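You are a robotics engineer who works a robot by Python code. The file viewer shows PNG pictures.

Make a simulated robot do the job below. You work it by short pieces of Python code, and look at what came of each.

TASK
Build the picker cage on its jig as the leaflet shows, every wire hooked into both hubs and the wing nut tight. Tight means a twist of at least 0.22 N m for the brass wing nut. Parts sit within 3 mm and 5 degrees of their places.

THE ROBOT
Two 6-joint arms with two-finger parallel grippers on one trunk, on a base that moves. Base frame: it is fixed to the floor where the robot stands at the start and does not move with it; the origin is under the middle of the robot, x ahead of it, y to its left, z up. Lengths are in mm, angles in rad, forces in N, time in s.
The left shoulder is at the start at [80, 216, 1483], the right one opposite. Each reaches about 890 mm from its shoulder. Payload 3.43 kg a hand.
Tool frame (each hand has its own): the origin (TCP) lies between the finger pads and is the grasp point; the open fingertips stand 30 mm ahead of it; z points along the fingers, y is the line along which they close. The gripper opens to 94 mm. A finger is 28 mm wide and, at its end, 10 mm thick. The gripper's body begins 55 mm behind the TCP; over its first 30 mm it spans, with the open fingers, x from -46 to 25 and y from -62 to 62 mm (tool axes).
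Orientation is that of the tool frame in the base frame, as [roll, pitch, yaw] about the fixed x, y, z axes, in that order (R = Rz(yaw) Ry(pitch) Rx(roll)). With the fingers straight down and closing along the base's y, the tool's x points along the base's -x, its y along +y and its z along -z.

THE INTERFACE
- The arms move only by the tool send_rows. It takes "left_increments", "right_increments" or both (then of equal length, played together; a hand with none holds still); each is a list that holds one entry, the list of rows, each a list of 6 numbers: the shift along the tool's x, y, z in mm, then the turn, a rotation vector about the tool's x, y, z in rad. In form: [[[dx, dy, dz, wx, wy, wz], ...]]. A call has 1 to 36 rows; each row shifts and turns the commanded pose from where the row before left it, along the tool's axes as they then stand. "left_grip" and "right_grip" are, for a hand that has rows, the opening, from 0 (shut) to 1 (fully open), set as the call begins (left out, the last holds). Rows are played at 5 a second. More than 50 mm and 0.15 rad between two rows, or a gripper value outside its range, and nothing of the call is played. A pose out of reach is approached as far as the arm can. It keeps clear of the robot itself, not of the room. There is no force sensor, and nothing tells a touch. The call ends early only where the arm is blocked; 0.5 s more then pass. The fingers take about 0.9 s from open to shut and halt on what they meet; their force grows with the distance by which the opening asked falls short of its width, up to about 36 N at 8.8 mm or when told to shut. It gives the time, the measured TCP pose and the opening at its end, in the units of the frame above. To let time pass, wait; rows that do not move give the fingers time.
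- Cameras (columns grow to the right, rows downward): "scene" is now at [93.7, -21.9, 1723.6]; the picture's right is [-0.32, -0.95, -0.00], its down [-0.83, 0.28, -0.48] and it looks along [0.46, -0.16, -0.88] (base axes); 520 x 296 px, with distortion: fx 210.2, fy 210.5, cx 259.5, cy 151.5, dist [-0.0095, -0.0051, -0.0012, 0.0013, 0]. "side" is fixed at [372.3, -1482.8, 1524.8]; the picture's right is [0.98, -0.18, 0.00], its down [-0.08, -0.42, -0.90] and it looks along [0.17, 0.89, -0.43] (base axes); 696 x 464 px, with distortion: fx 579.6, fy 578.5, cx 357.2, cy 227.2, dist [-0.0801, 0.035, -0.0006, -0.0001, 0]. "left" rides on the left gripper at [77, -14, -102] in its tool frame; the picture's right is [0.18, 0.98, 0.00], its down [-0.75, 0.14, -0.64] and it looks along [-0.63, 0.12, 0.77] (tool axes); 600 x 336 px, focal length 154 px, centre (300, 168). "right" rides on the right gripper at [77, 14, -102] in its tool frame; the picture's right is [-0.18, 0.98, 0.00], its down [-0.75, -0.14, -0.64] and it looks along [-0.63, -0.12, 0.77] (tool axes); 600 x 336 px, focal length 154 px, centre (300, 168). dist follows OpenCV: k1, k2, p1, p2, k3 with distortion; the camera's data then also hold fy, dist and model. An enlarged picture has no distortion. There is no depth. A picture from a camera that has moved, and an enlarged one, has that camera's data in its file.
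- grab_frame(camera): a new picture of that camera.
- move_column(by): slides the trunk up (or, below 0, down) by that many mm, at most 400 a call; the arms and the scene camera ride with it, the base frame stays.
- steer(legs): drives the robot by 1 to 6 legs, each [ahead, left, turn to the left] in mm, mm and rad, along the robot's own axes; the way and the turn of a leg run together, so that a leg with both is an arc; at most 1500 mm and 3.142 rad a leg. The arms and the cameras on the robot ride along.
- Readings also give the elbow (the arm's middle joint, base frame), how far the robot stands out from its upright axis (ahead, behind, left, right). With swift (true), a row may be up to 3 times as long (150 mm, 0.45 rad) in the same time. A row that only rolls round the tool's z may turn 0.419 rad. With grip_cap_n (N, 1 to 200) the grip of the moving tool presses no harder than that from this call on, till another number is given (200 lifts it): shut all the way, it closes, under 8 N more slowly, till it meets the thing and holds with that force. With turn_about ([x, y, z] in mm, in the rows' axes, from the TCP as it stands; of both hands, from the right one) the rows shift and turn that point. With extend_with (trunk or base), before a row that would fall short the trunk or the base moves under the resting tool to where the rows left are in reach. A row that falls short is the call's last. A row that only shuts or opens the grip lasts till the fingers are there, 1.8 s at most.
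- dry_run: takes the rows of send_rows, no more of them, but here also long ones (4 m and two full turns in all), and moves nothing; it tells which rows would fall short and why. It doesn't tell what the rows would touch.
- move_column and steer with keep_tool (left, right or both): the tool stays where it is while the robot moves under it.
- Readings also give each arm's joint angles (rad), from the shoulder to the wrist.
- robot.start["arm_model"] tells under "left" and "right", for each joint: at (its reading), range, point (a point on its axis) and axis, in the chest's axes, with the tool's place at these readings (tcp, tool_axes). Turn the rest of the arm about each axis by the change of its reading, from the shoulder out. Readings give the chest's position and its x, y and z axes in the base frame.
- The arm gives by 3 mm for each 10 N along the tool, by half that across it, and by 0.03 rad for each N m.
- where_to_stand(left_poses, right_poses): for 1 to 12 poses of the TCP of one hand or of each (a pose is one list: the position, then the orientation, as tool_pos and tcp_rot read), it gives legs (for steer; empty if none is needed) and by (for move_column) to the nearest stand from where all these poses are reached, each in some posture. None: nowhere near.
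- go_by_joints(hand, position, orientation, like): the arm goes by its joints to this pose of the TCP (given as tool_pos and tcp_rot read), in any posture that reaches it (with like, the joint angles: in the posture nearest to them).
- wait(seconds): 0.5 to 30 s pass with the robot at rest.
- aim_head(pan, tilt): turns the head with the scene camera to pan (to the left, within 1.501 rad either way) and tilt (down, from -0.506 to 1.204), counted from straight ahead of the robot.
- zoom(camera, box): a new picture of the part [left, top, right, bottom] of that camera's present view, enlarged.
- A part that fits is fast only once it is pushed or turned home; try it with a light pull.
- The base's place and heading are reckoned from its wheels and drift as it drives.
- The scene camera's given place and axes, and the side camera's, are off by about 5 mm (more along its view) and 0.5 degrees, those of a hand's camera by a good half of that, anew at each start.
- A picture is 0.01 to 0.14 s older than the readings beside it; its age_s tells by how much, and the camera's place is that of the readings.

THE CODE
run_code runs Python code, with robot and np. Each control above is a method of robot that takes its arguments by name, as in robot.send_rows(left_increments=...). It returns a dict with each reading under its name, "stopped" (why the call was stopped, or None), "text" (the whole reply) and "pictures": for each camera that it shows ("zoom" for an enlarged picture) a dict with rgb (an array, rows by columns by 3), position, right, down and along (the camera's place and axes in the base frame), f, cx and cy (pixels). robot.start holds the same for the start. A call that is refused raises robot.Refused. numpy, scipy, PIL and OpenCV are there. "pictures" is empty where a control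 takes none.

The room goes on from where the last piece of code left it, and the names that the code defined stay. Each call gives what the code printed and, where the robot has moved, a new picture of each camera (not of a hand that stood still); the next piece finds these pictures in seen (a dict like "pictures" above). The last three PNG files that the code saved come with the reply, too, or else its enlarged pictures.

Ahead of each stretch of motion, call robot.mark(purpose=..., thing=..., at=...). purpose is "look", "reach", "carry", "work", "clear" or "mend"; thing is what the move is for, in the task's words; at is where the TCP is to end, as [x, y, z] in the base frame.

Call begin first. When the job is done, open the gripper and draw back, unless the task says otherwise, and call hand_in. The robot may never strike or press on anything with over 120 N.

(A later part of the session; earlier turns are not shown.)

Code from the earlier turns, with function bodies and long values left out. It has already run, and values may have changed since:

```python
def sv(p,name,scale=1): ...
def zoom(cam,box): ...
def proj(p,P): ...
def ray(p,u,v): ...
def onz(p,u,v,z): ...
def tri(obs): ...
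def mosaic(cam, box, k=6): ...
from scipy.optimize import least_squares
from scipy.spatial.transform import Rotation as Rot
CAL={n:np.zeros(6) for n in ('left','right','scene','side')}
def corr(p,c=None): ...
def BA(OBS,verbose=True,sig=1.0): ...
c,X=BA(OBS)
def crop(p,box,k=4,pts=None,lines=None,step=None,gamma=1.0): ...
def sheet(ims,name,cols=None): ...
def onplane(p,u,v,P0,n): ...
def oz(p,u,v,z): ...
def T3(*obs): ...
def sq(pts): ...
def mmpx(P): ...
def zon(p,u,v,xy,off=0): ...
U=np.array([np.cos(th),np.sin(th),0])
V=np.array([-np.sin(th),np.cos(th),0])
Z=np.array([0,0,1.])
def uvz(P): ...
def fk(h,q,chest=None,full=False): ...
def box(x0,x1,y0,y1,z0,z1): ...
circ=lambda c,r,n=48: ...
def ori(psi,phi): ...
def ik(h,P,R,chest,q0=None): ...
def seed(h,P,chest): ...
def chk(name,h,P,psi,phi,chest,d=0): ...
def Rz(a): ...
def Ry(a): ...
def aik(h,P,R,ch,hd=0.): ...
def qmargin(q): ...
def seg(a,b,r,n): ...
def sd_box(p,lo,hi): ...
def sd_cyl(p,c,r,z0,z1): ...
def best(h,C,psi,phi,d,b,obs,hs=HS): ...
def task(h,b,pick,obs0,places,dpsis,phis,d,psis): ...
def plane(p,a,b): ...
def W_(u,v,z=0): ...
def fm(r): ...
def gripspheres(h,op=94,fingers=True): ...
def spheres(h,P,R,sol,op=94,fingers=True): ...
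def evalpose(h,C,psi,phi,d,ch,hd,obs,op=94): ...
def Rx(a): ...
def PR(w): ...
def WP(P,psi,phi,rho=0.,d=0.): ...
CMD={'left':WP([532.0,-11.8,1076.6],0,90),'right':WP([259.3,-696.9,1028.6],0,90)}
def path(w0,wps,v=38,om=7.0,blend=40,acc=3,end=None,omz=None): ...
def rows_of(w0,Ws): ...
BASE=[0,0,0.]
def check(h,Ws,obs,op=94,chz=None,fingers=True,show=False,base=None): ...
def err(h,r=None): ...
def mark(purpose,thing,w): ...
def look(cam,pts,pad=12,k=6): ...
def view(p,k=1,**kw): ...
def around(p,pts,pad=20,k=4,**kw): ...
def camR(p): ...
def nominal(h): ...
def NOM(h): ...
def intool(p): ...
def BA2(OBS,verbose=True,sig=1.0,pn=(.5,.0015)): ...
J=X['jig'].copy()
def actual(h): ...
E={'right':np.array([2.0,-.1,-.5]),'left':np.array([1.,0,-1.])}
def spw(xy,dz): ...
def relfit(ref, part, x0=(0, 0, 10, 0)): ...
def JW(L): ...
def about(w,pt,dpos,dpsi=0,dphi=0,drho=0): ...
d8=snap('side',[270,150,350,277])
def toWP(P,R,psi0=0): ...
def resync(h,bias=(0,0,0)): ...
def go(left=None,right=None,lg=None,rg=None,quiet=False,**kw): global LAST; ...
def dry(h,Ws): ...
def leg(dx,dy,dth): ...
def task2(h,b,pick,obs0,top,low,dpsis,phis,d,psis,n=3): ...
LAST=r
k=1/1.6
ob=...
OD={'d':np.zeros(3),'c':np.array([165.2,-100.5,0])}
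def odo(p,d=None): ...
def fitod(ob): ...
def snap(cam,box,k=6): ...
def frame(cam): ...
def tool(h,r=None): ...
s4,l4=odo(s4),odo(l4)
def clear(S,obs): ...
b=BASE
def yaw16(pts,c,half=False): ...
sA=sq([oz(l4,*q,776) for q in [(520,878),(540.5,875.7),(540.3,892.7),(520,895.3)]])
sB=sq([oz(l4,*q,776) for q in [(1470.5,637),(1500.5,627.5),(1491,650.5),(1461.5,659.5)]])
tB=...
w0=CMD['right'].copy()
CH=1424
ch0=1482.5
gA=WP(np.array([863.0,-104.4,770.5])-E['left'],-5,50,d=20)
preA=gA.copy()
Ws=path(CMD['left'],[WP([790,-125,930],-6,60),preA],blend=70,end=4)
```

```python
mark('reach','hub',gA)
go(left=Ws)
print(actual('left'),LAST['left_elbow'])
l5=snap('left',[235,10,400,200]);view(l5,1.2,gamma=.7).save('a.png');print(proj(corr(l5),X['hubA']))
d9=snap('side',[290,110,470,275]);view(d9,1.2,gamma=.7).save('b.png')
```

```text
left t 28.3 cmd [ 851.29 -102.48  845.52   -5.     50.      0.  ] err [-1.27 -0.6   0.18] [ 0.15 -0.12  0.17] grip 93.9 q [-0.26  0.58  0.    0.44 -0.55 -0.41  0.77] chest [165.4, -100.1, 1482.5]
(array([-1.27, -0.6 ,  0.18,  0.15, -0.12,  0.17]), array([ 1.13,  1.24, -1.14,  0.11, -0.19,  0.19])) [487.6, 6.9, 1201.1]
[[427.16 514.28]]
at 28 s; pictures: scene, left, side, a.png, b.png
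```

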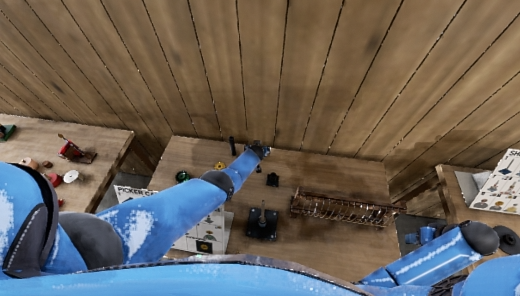

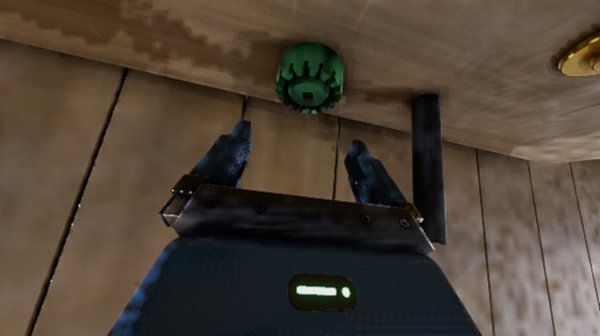

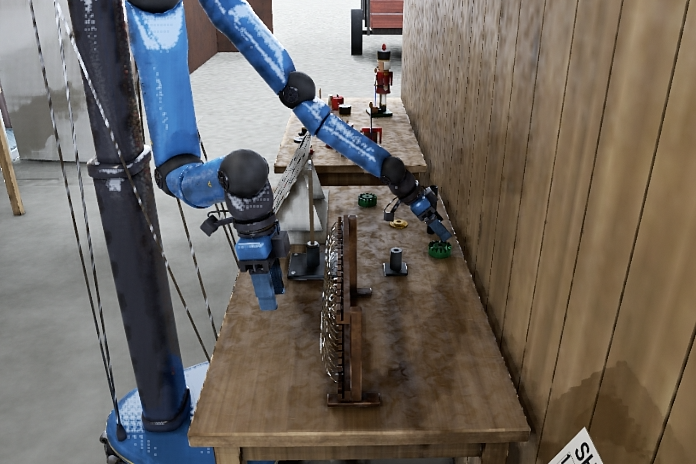

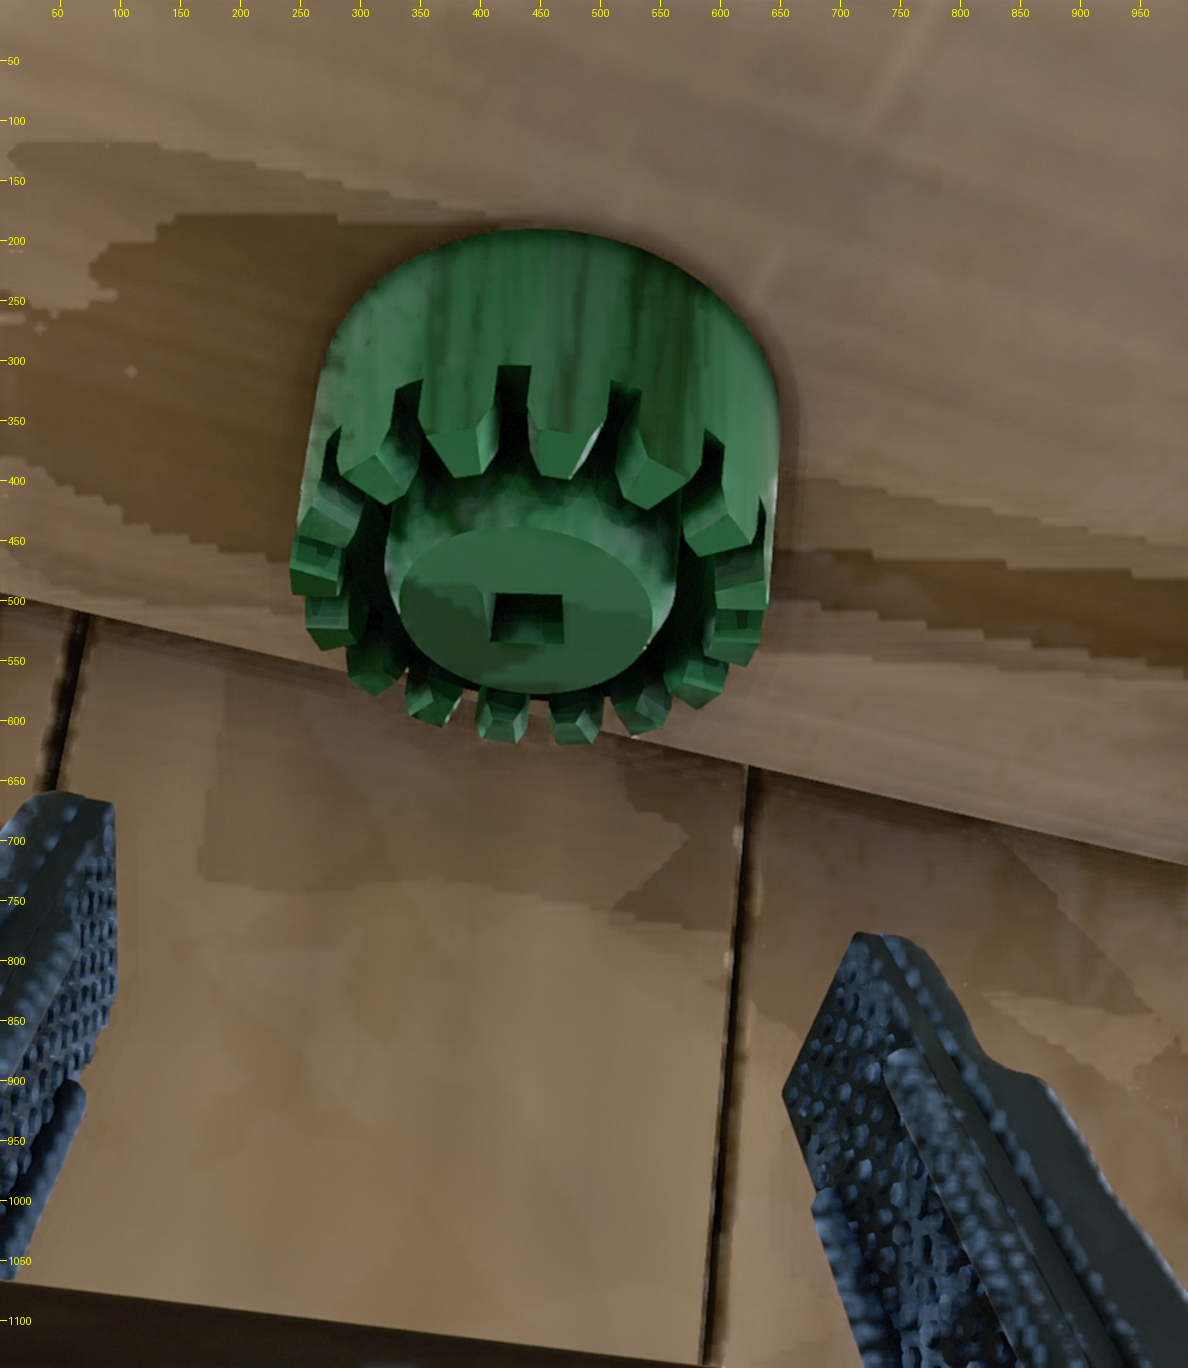

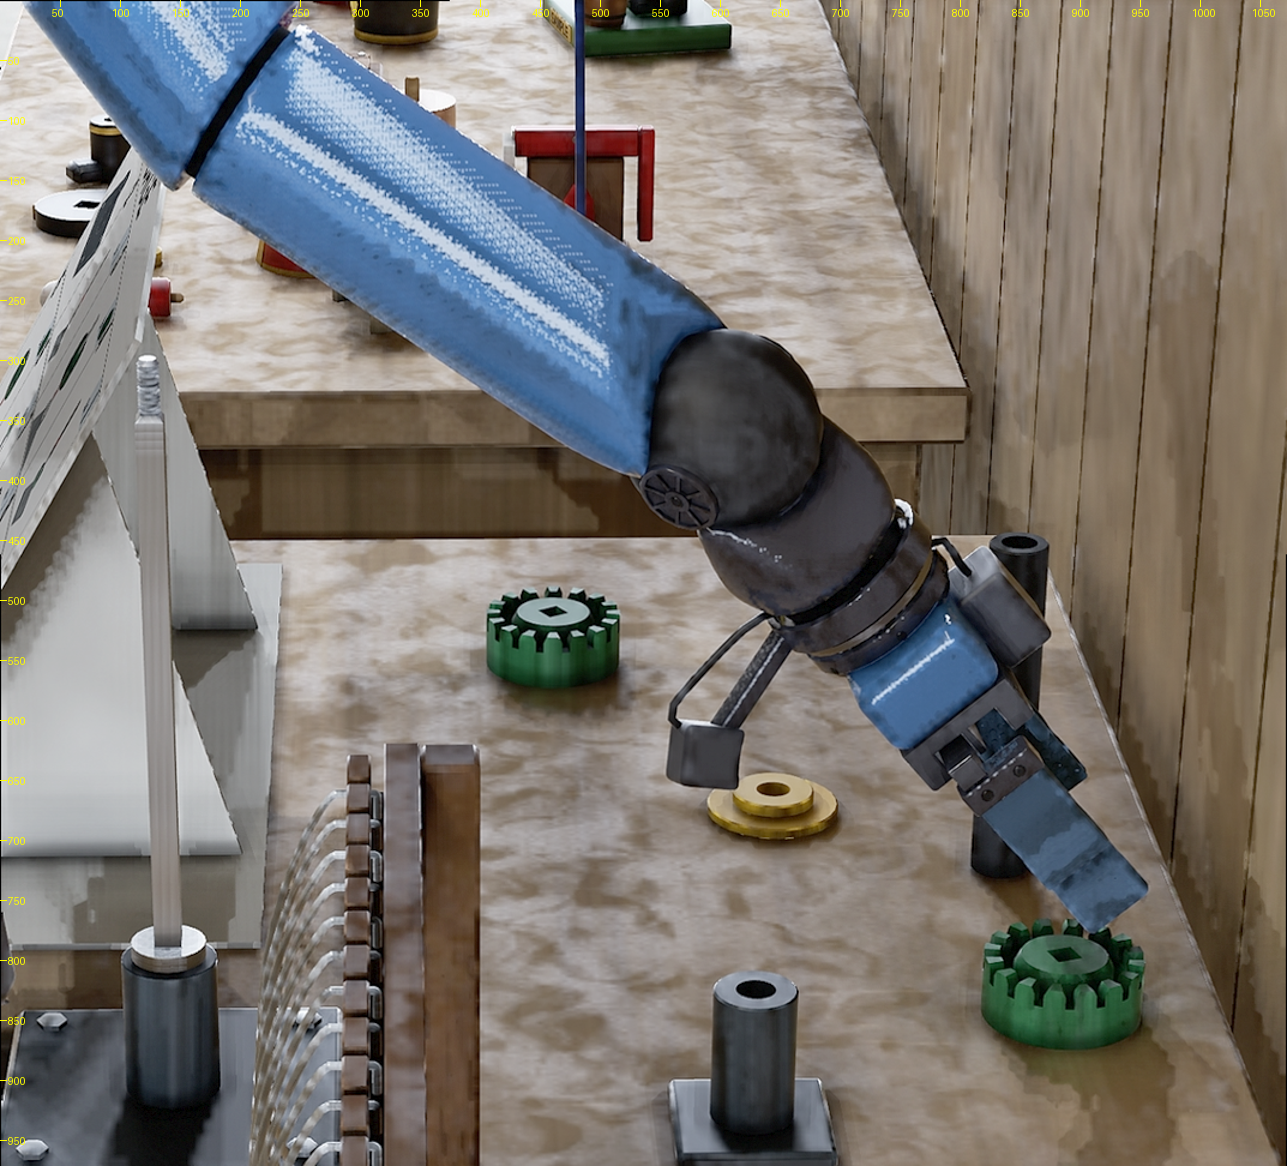

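```python
def tcp_of(p):
    Pn,Rn=NOM(p['cam']);R=camR(p)@Rn.T;return np.array(p['position'])-R@Pn,R
k=1/1.2
hole=np.array([(496,592),(562,595),(564,644),(490,642)])*k
nb=np.array([(328,444),(342,426),(396,390),(423,379),(498,366),(531,366),(611,379),(641,390),(705,427),(724,446)])*k
def hubpts(x,R=31.6,zn=-8,wn=3.3,hh=5.15):
    c=np.array(x[:3]);a=np.radians(x[3]);L=[[-hh,-hh,0],[-hh,hh,0],[hh,hh,0],[hh,-hh,0]]
    for j in (-2,-1,0,1,2):
        b=np.radians(180-22.5*j)
        for sg in (1,-1): L.append(np.array([np.cos(b)*R-sg*np.sin(b)*wn/2,np.sin(b)*R+sg*np.cos(b)*wn/2,zn]))
    return c+np.array(L)@Rz(a).T
cl=corr(l5)
so=least_squares(lambda x:(proj(cl,hubpts([x[0],x[1],776,x[2]],*x[3:]))-np.vstack([hole,nb])).ravel(),[863,-104,9.6,31.6,-8,3.3,5.15]);print(so.x,so.fun)
P,R=tcp_of(l5);print('tcp',P,'hub minus tcp',np.r_[so.x[:2],776]-P,'planned',np.array([863,-104.4,776])-(gA[:3]+E['left']+[0,0,58.5]))
hc=np.r_[so.x[:2],776]
crop(l5,[220,170,670,640],3,gamma=.6,lines=[circ(hc,17.3),circ(hc-[0,0,26],31.6),circ(hc,31.6),circ(hc-[0,0,4],20),circ(hc,25.5)]).save('a.png')
```

```text
[ 863.94 -102.1    10.26   31.7    -7.83    3.59    4.85] [-6.8   1.68 -0.64  0.6  -0.1  -1.44  4.09 -1.45 -0.3  -0.82  0.99 -0.04
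  0.17  0.58 -0.03  1.01  0.3   0.3   0.04  0.15  0.06  0.39  0.25  0.05
  0.27 -0.28  1.47 -1.1 ]
tcp [ 852.42 -101.24  844.39] hub minus tcp [ 11.52  -0.86 -68.39] planned [ 12.81  -1.12 -68.32]
at 28 s; pictures: a.png
```

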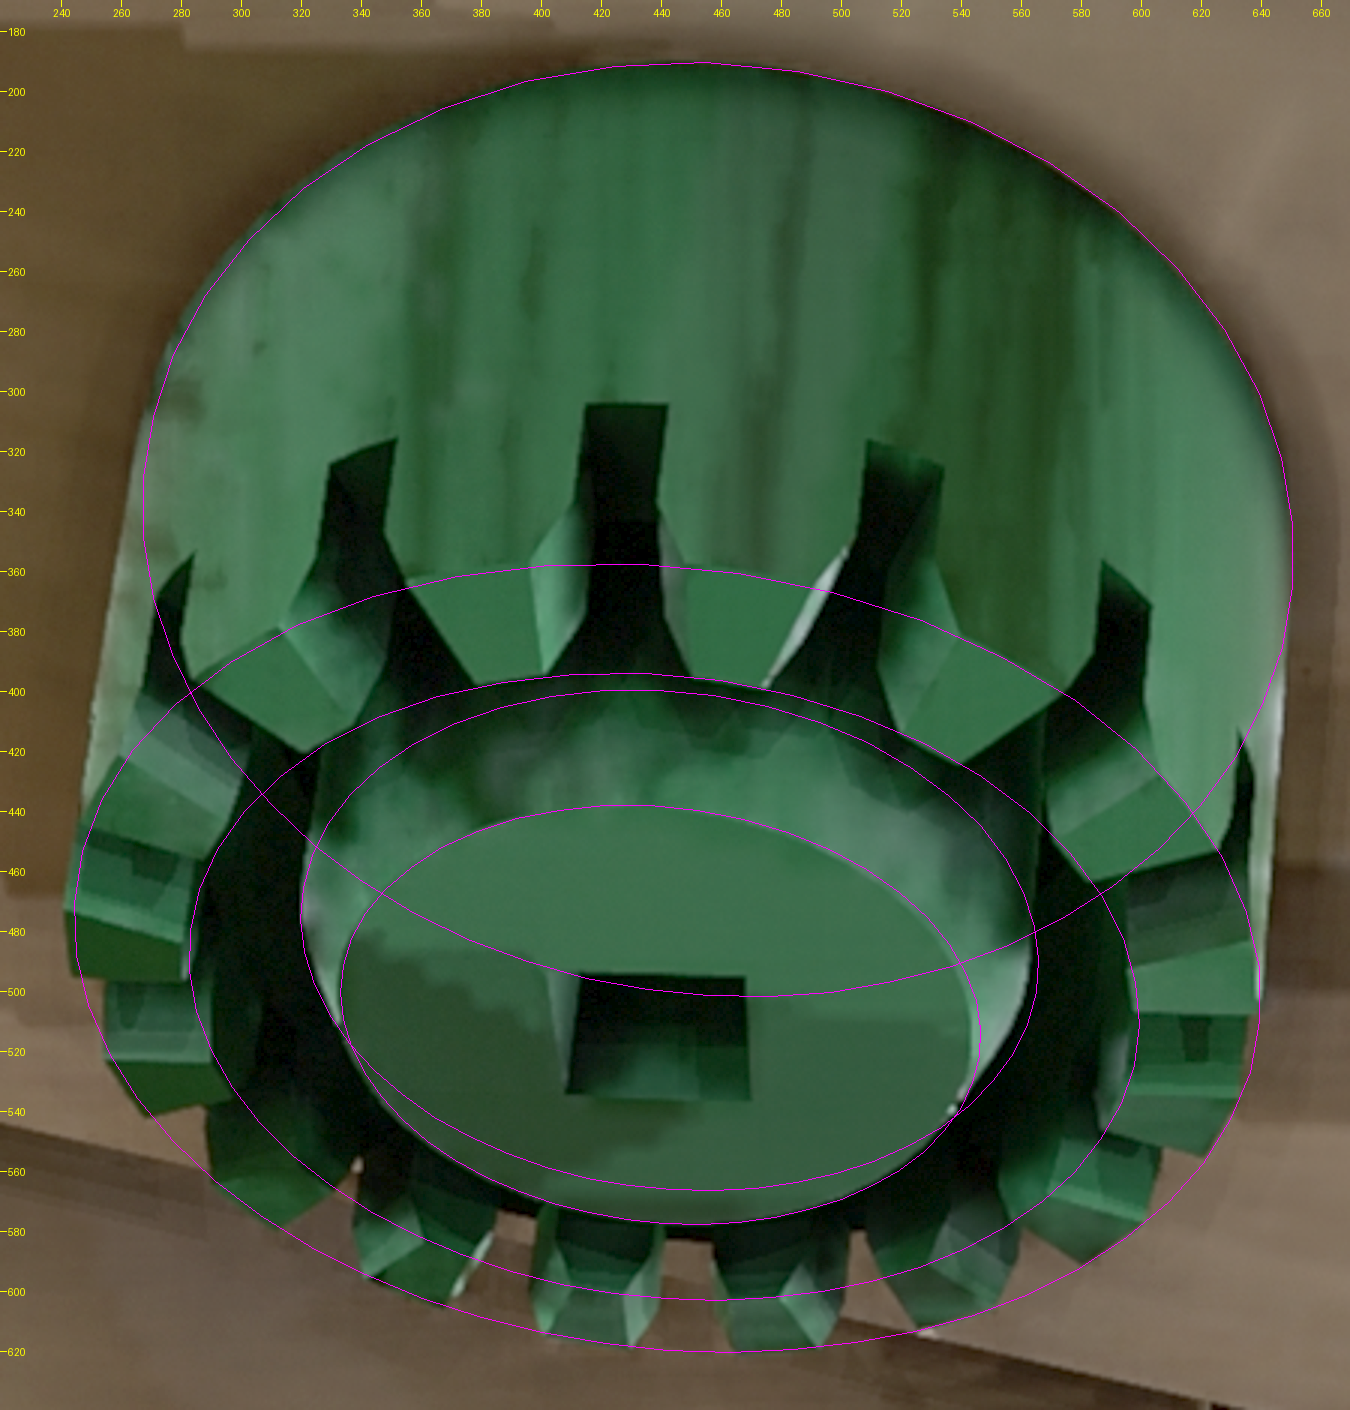

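```python
def column(by):
    global LAST
    z0=LAST['chest position'][2];r=robot.move_column(by=float(by));LAST=r
    for h in CMD: CMD[h][2]+=by
    print('column',by,'chest',z0,'->',r['chest position'],r['stopped'],[err(h)[0] for h in CMD],r['trunk travel left (down, up)'])
    if r['stopped']: print(r['text']);raise RuntimeError('stopped')
column(-58)
print(actual('left'))
l6=snap('left',[215,70,400,215]);view(l6,1.2,gamma=.7).save('a.png')
d10=snap('side',[290,130,470,275]);view(d10,1.2,gamma=.7).save('b.png')
```

```text
column -58 chest 1482.5 -> [164.0, -99.5, 1424.3] None [array([-2.07, -0.69,  0.58]), array([-1.84,  2.29,  0.6 ])] [-756.0, 84.0]
(array([-2.07, -0.69,  0.58,  0.11, -0.  ,  0.08]), array([ 0.08,  1.72, -0.8 ,  0.11, -0.07,  0.09]))
at 30 s; pictures: scene, right, left, side, a.png, b.png
```

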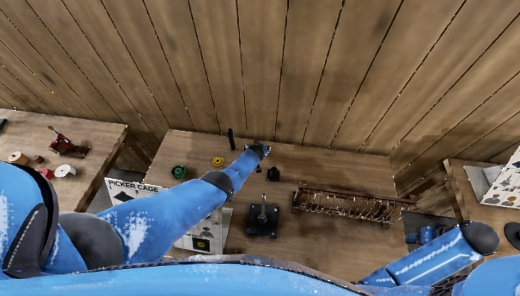

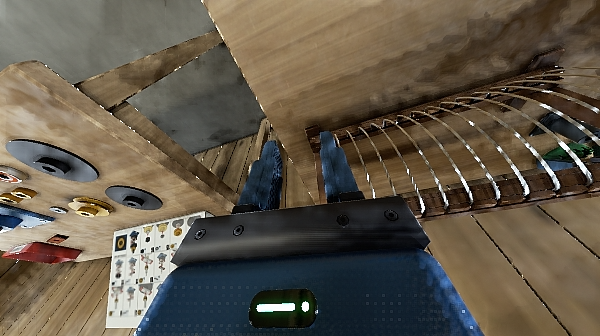

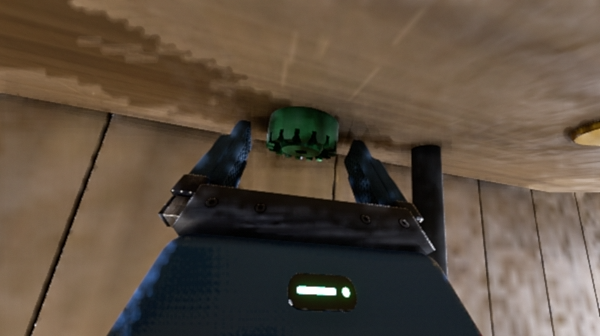

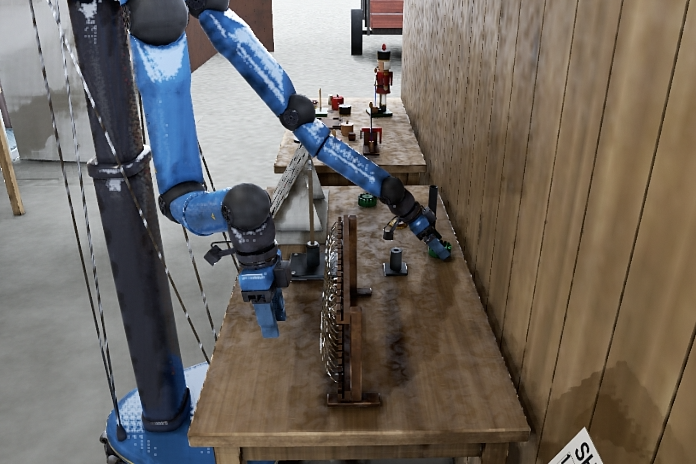

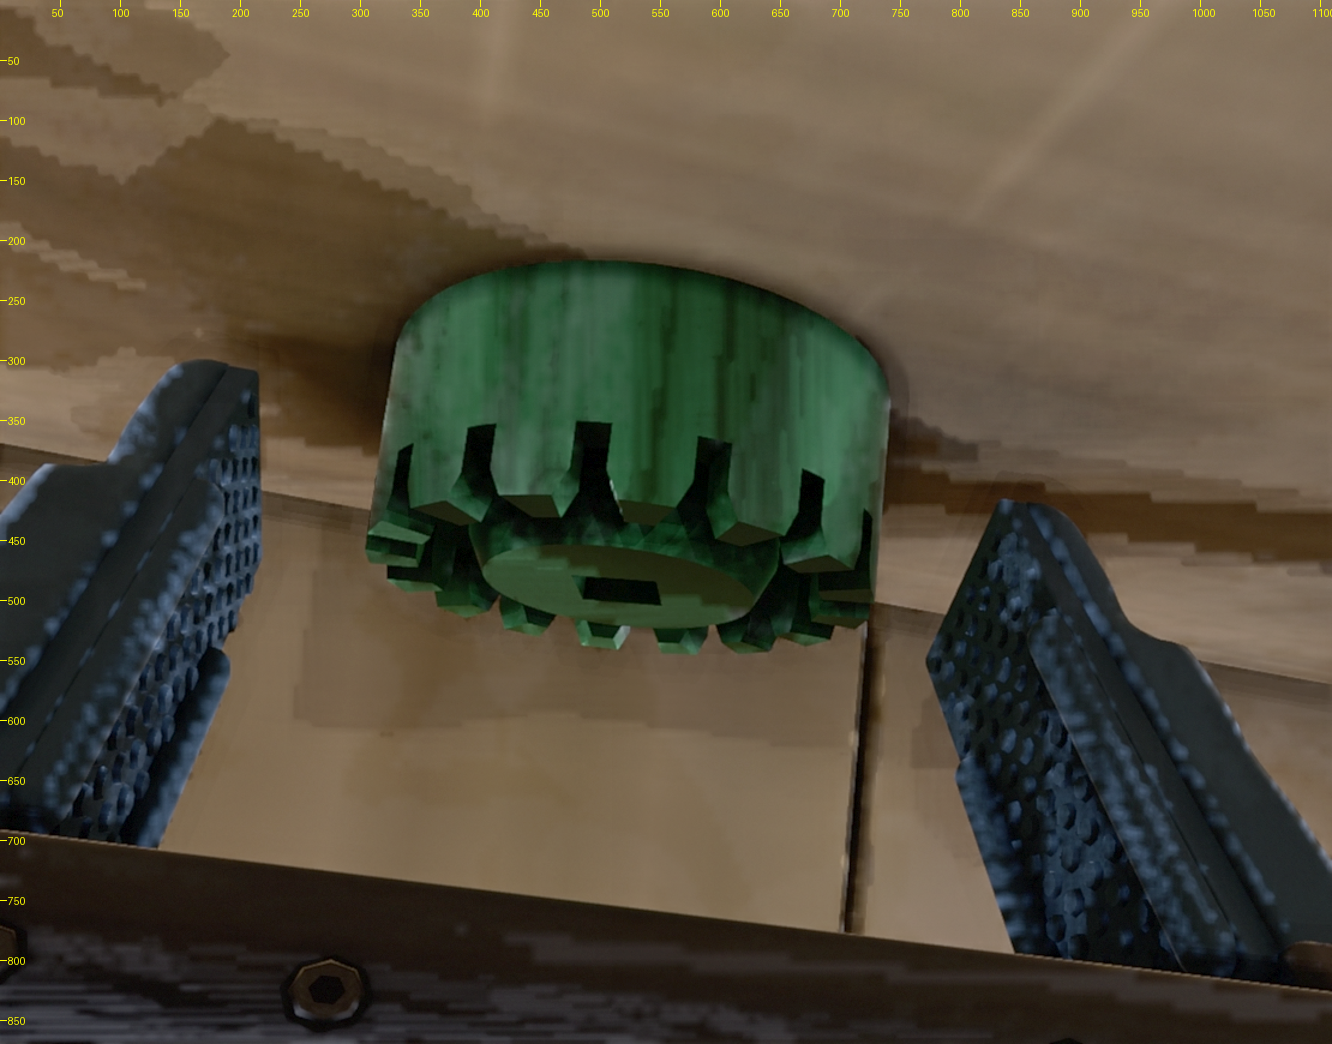

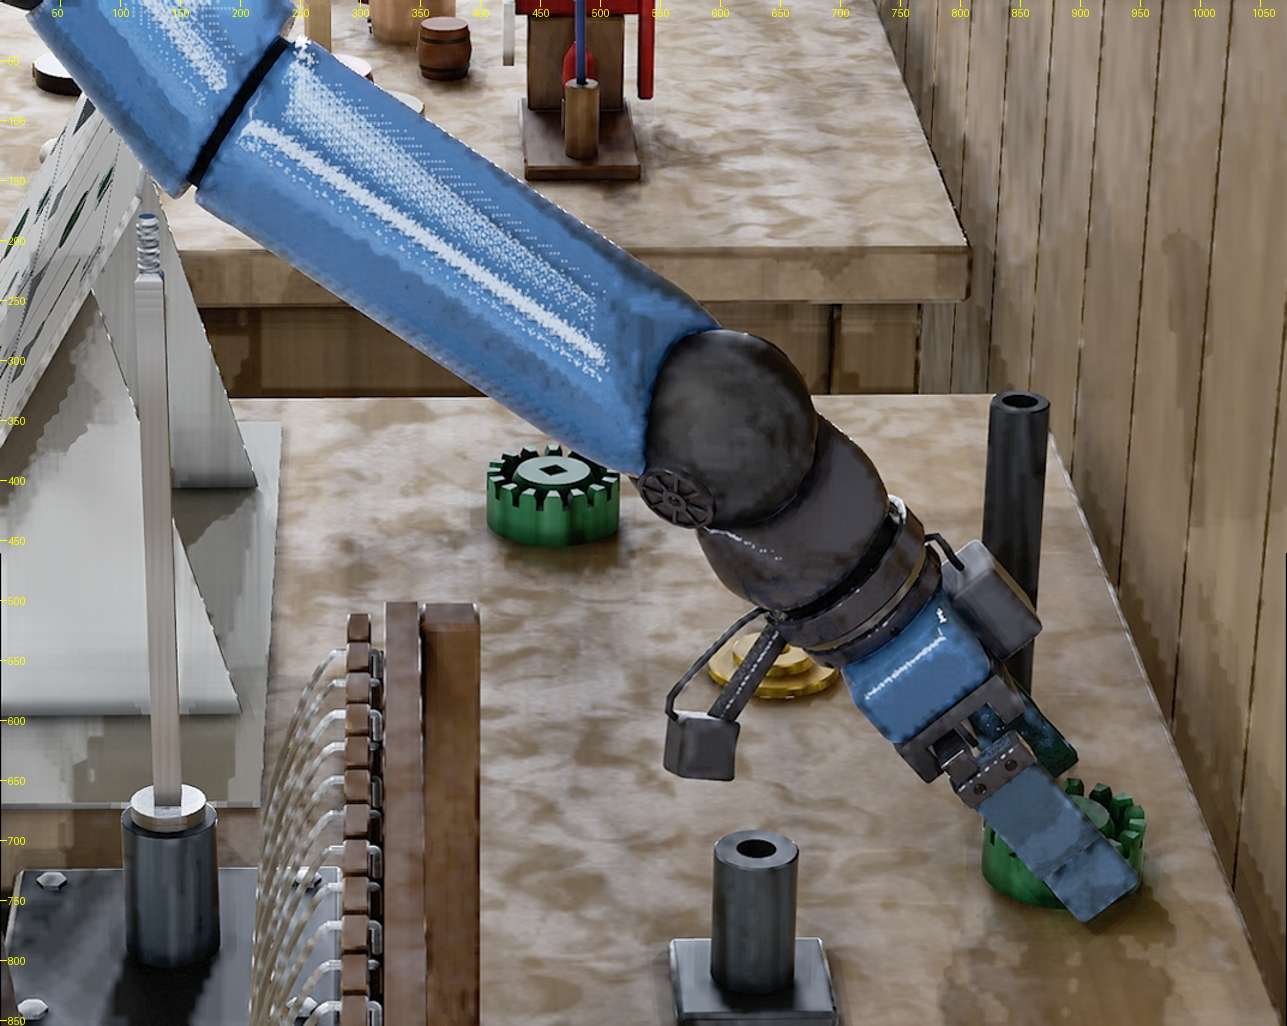

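```python
go(left=[CMD['left']],lg=0,grip_cap_n=25)
l7=snap('left',[250,90,360,175])
mark('carry','hub',[490,-117,858])
column(82)
print(LAST['left_grip_width'],actual('left'))
l8=snap('left',[250,90,360,175]);sheet([view(l7,1.3,gamma=.6),view(l8,1.3,gamma=.6)],'a.png')
```

```text
left t 31.5 cmd [ 851.29 -102.48  787.52   -5.     50.      0.  ] err [-0.57 -0.5   0.48] [ 0.2  -0.01  0.15] grip 64.1 q [-0.26  0.58  0.    0.44 -0.55 -0.41  0.76] chest [164.2, -99.8, 1424.3]
column 82 chest 1424.3 -> [162.9, -100.6, 1506.6] None [array([-0.27,  0.8 ,  1.38]), array([-1.74,  2.49, -1.2 ])] [-838.0, 2.0]
64.1 (array([-0.27,  0.8 ,  1.38,  0.2 , -0.01,  0.15]), array([-1.01,  1.08, -0.08,  0.09,  0.1 ,  0.03]))
at 33 s; pictures: scene, right, left, side, a.png
```

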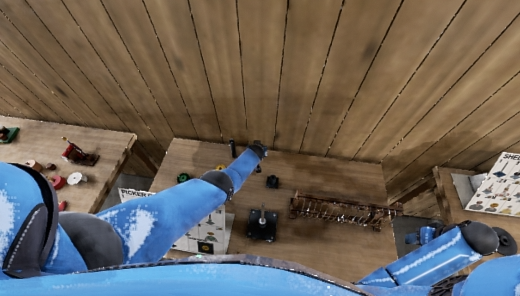

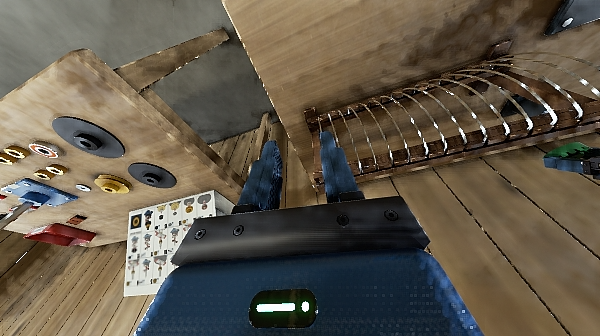

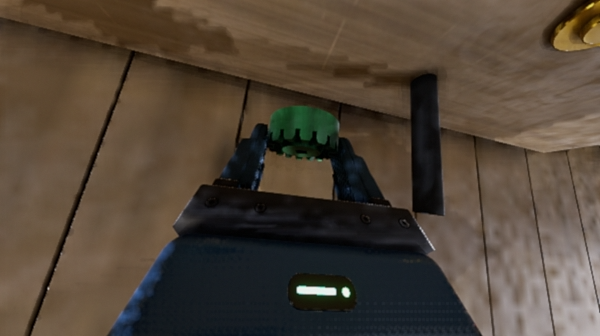

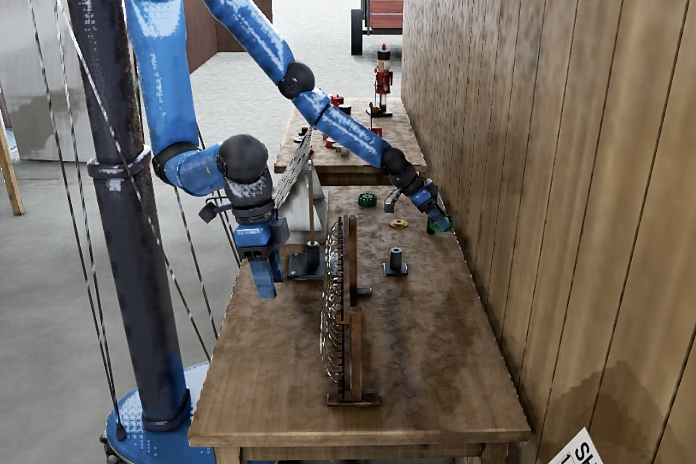

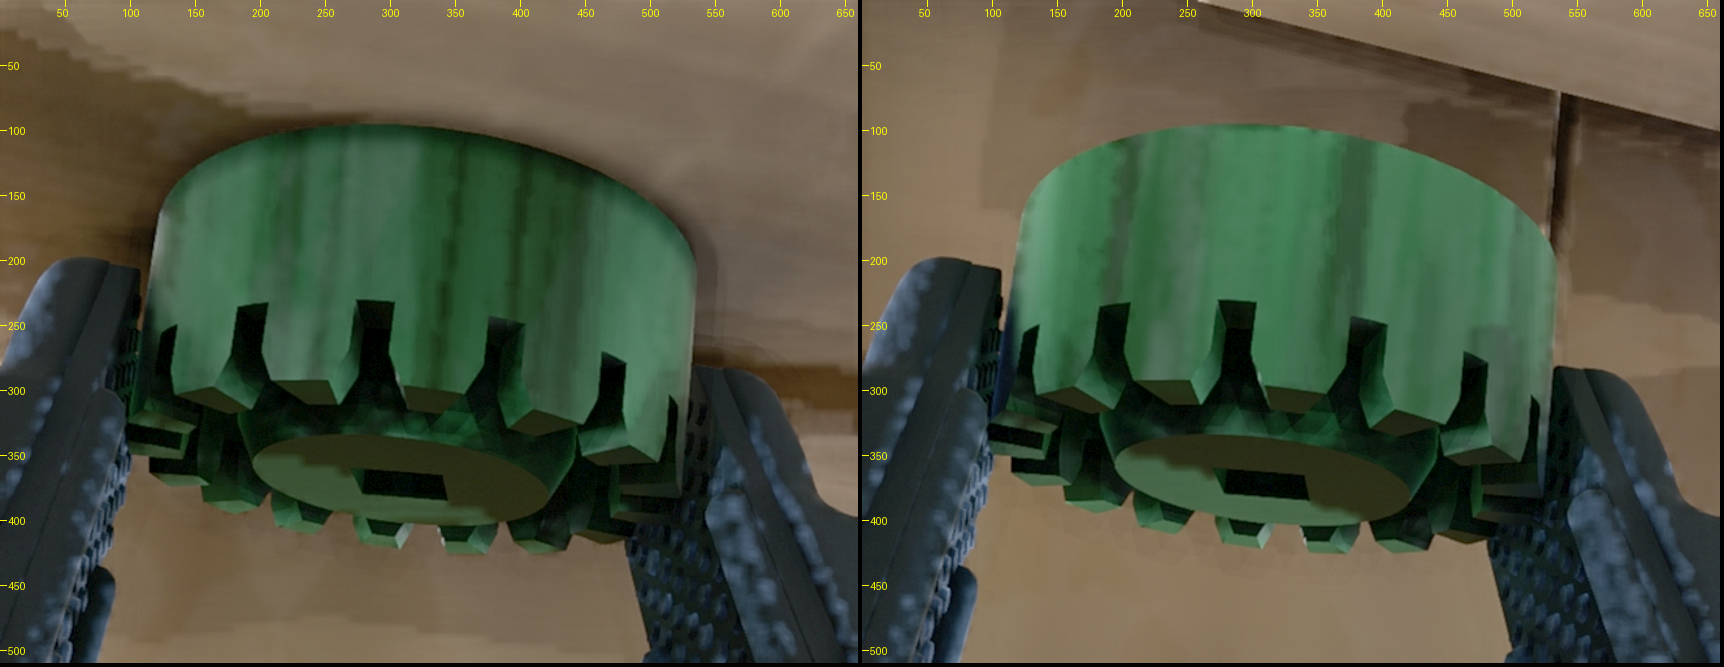

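```python
def inhand(p,phi):
    # camera in a level frame at the TCP (heading 0, tilt phi)
    q=corr(intool(p));R=ori(0,phi)
    for k_ in ('position','right','down','along'): q[k_]=R@q[k_]
    return q
k=1/1.3
px=np.array([(350,468),(442,475),(448,501),(362,492),(162,336),(178,324),(238,307),(269,302),(357,299),(395,301),(489,315),(524,324),(603,351),(626,364)])*k
q=inhand(l7,50)
def hp(x): return (hubpts([0,0,0,x[3]],32,-7.9,3.6,5.2))@Rot.from_rotvec(np.radians([x[4],x[5],0])).as_matrix().T+x[:3]
so=least_squares(lambda x:np.r_[(proj(q,hp(x))-px).ravel(),x[4:]/1.0],[12,0,-10,15,0,0]);print(so.x,so.fun)
HA=so.x.copy()
def place(part,target,psi,phi,h):
    # part: offset in level hand frame; returns command
    return WP(np.array(target)-Rz(np.radians(psi))@np.array(part[:3])-E[h],psi,phi)
E['left']=np.array([-.8,0,-.6])
psi=-9.0-HA[3];print(psi)
TOP=np.array([503.6,-121.6,1052.6])
w=place(HA,TOP+[0,0,26+8],psi,50,'left')
Ws=path(CMD['left'],[WP([740,-108,1085],-12,50),WP([560,-115,1115],psi,50),w],blend=[130,40],v=40,end=4);check('left',Ws,['sp1','sl0'],op=64,show=True);print(dry('left',Ws))
```

```text
[ 12.9    0.11 -11.62  14.49  -0.19  -0.23] [ 0.67 -0.3  -0.45 -0.36 -0.62 -0.12  0.61  1.67 -0.24 -2.04  0.33  0.27
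  0.08 -0.02 -0.34  0.47 -0.41  0.52 -0.3   0.68  0.42  0.5   0.96  0.08
 -0.86 -0.32  0.18 -1.03 -0.19 -0.23]
-23.491013942777094
0 [ 845.44 -102.77  880.85   -5.37   50.      0.  ] [-0.26  0.49  0.    0.65 -0.43 -0.51  0.63] 72 sl0
1 [ 833.73 -103.35  903.52   -6.1    50.      0.  ] [-0.27  0.38  0.    0.9  -0.34 -0.64  0.52] 65 leaf
2 [ 816.17 -104.22  937.52   -7.21   50.      0.  ] [-0.28  0.29  0.    1.16 -0.28 -0.8   0.43] 66 leaf
3 [ 798.56 -105.09  971.48   -8.32   50.      0.  ] [-0.29  0.22  0.    1.37 -0.24 -0.92  0.38] 74 leaf
4 [ 779.26 -106.03 1004.5    -9.53   50.      0.  ] [-0.31  0.16  0.    1.55 -0.22 -1.04  0.34] 87 leaf
5 [ 756.44 -107.08 1035.17  -10.98   50.      0.  ] [-0.33  0.11  0.    1.71 -0.2  -1.15  0.31] 90 sp1
6 [ 729.45 -108.26 1062.2   -12.69   50.      0.  ] [-0.35  0.06  0.    1.86 -0.19 -1.24  0.29] 73 sp1
7 [ 697.92 -109.59 1083.71  -14.69   50.      0.  ] [-0.39 -0.    0.    1.99 -0.19 -1.32  0.27] 64 sp1
8 [ 662.28 -111.02 1097.29  -16.96   50.      0.  ] [-0.44 -0.07  0.    2.12 -0.19 -1.37  0.27] 62 sp1
9 [ 624.68 -112.48 1104.22  -19.36   50.      0.  ] [-0.5  -0.15  0.    2.22 -0.2  -1.4   0.28] 70 sp1
10 [ 586.9  -113.94 1110.09  -21.71   50.      0.  ] [-0.57 -0.23  0.    2.31 -0.22 -1.41  0.31] 70 sp1
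11 [ 548.71 -115.18 1110.27  -23.17   50.      0.  ] [-0.68 -0.31  0.    2.37 -0.27 -1.42  0.38] 47 sp1
12 [ 520.43 -115.91 1105.51  -23.49   50.      0.  ] [-0.78 -0.37  0.    2.4  -0.33 -1.41  0.47] 31 sp1
13 [ 501.83 -116.34 1101.05  -23.49   50.      0.  ] [-0.86 -0.41  0.    2.41 -0.38 -1.41  0.55] 28 sp1
14 [ 492.53 -116.55 1098.82  -23.49   50.      0.  ] [-0.9  -0.43  0.    2.41 -0.4  -1.41  0.59] 30 sp1
left 15 rows; clearance 28 to sp1 at row 13; joint margin 0.15 at row 14; max dq 0.26 end q [-0.9  -0.43  0.    2.41 -0.4  -1.41  0.59]
every row is in reach
at 33 s; pictures: scene, side
```

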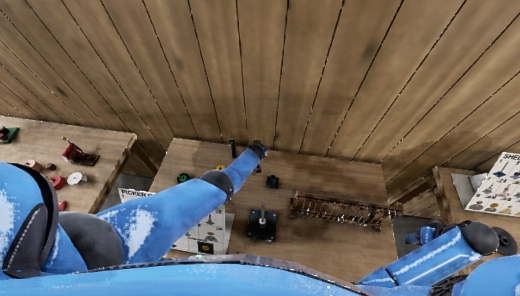

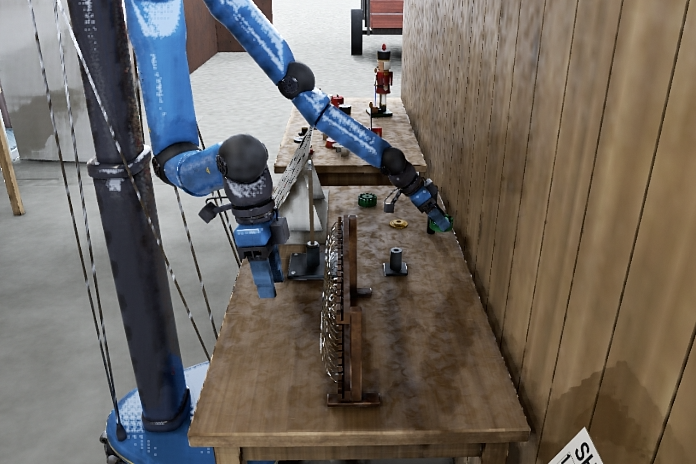

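```python
go(left=Ws)
print(actual('left'))
def trio(c,r=45):
    pts=np.array(c)+np.array([[x,y,z] for x in (-r,r) for y in (-r,r) for z in (-r*.6,r*.6)])
    return pts
l9=snap('left',[250,40,360,175]);d11=look('side',trio(TOP+[0,0,10]),2);s5=look('scene',trio(TOP+[0,0,10]),2)
sheet([view(l9,1.2,gamma=.6),view(d11,1.5,gamma=.7),view(s5,2,gamma=.7)],'a.png',2)
```

```text
left t 36.6 cmd [ 492.53 -116.55 1098.82  -23.49   50.      0.  ] err [-1.53  1.5  -0.02] [ 0.02  0.12 -0.11] grip 64.1 q [-0.9  -0.43  0.    2.42 -0.4  -1.41  0.58] chest [162.6, -100.6, 1506.6]
(array([-1.53,  1.5 , -0.02,  0.02,  0.12, -0.11]), array([-0.63,  2.3 , -0.91,  0.09,  0.09,  0.06]))
at 37 s; pictures: scene, left, side, a.png
```

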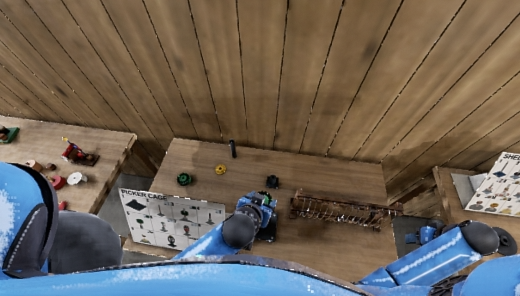

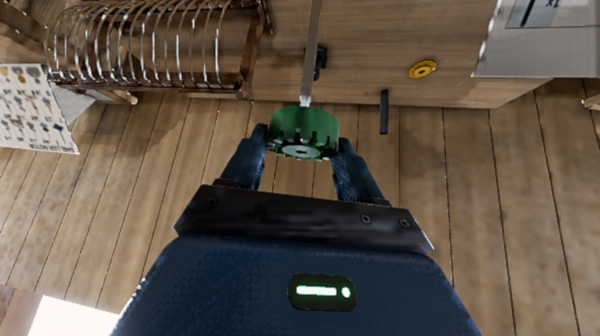

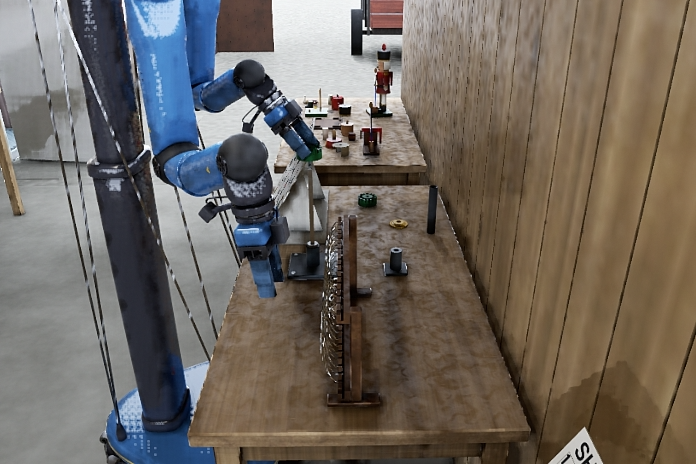

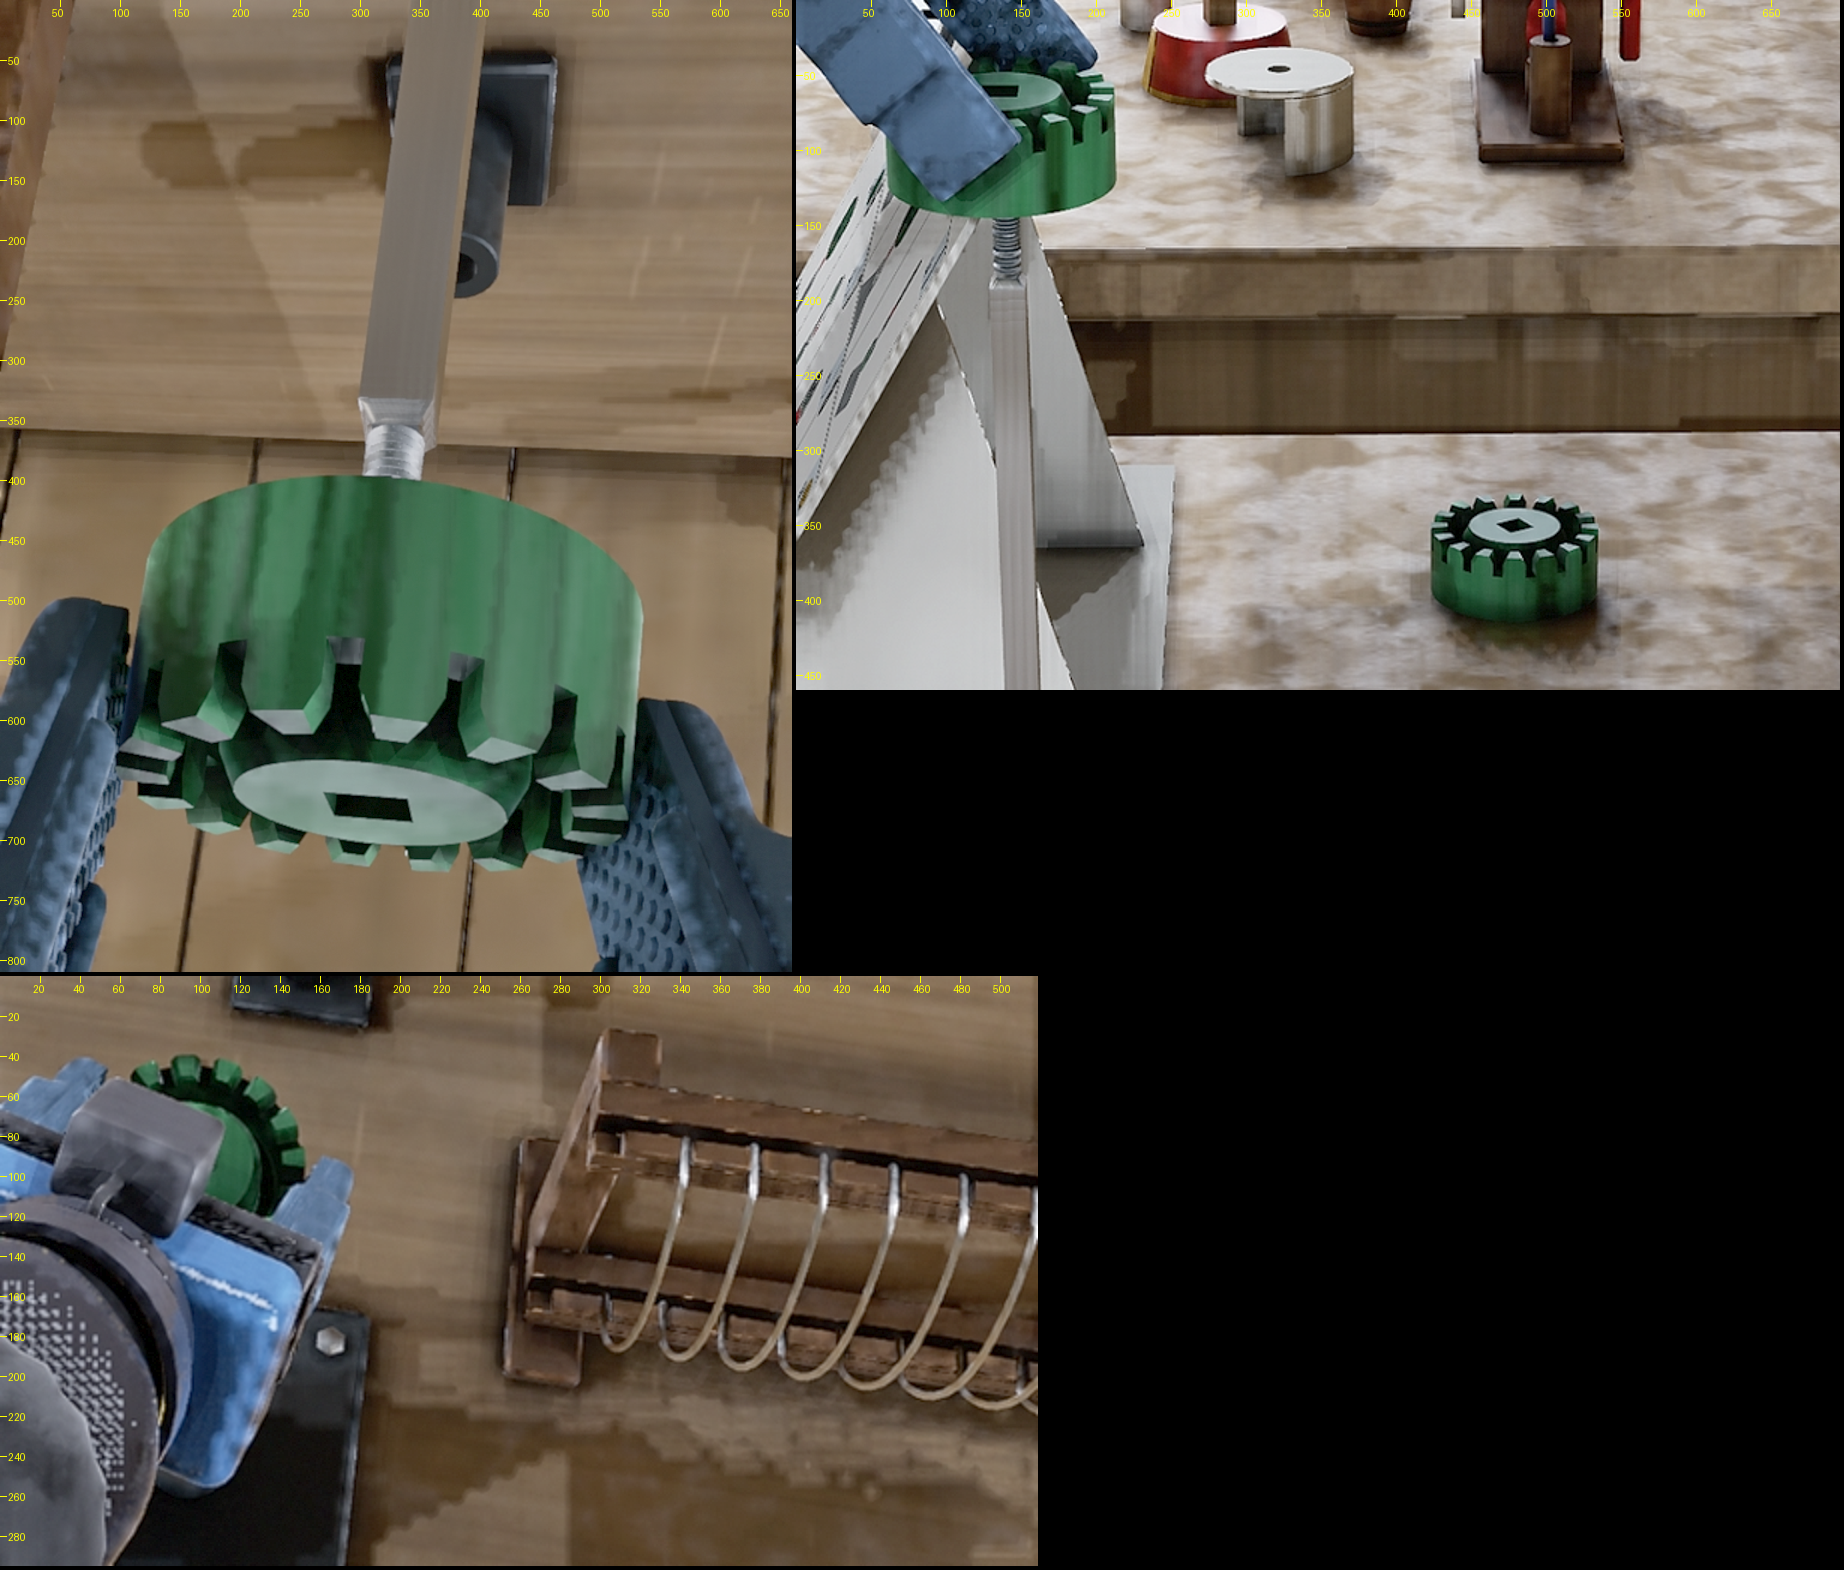

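```python
sheet([crop(l9,[280,310,385,410],7,gamma=.8),crop(d11,[50,40,225,200],5,gamma=.7)],'a.png')
q=inhand(l9,50)
def hit(q,u,v,P0,n):
    o,d=ray(q,u,v);n=np.array(n,float);return o+d*((np.array(P0)-o)@n)/(d@n)
print(hit(q,327.5,395,[13.9,0,0],[1,0,0]))
```

```text
[ 13.9   -2.09 -58.9 ]
at 37 s; pictures: a.png
```

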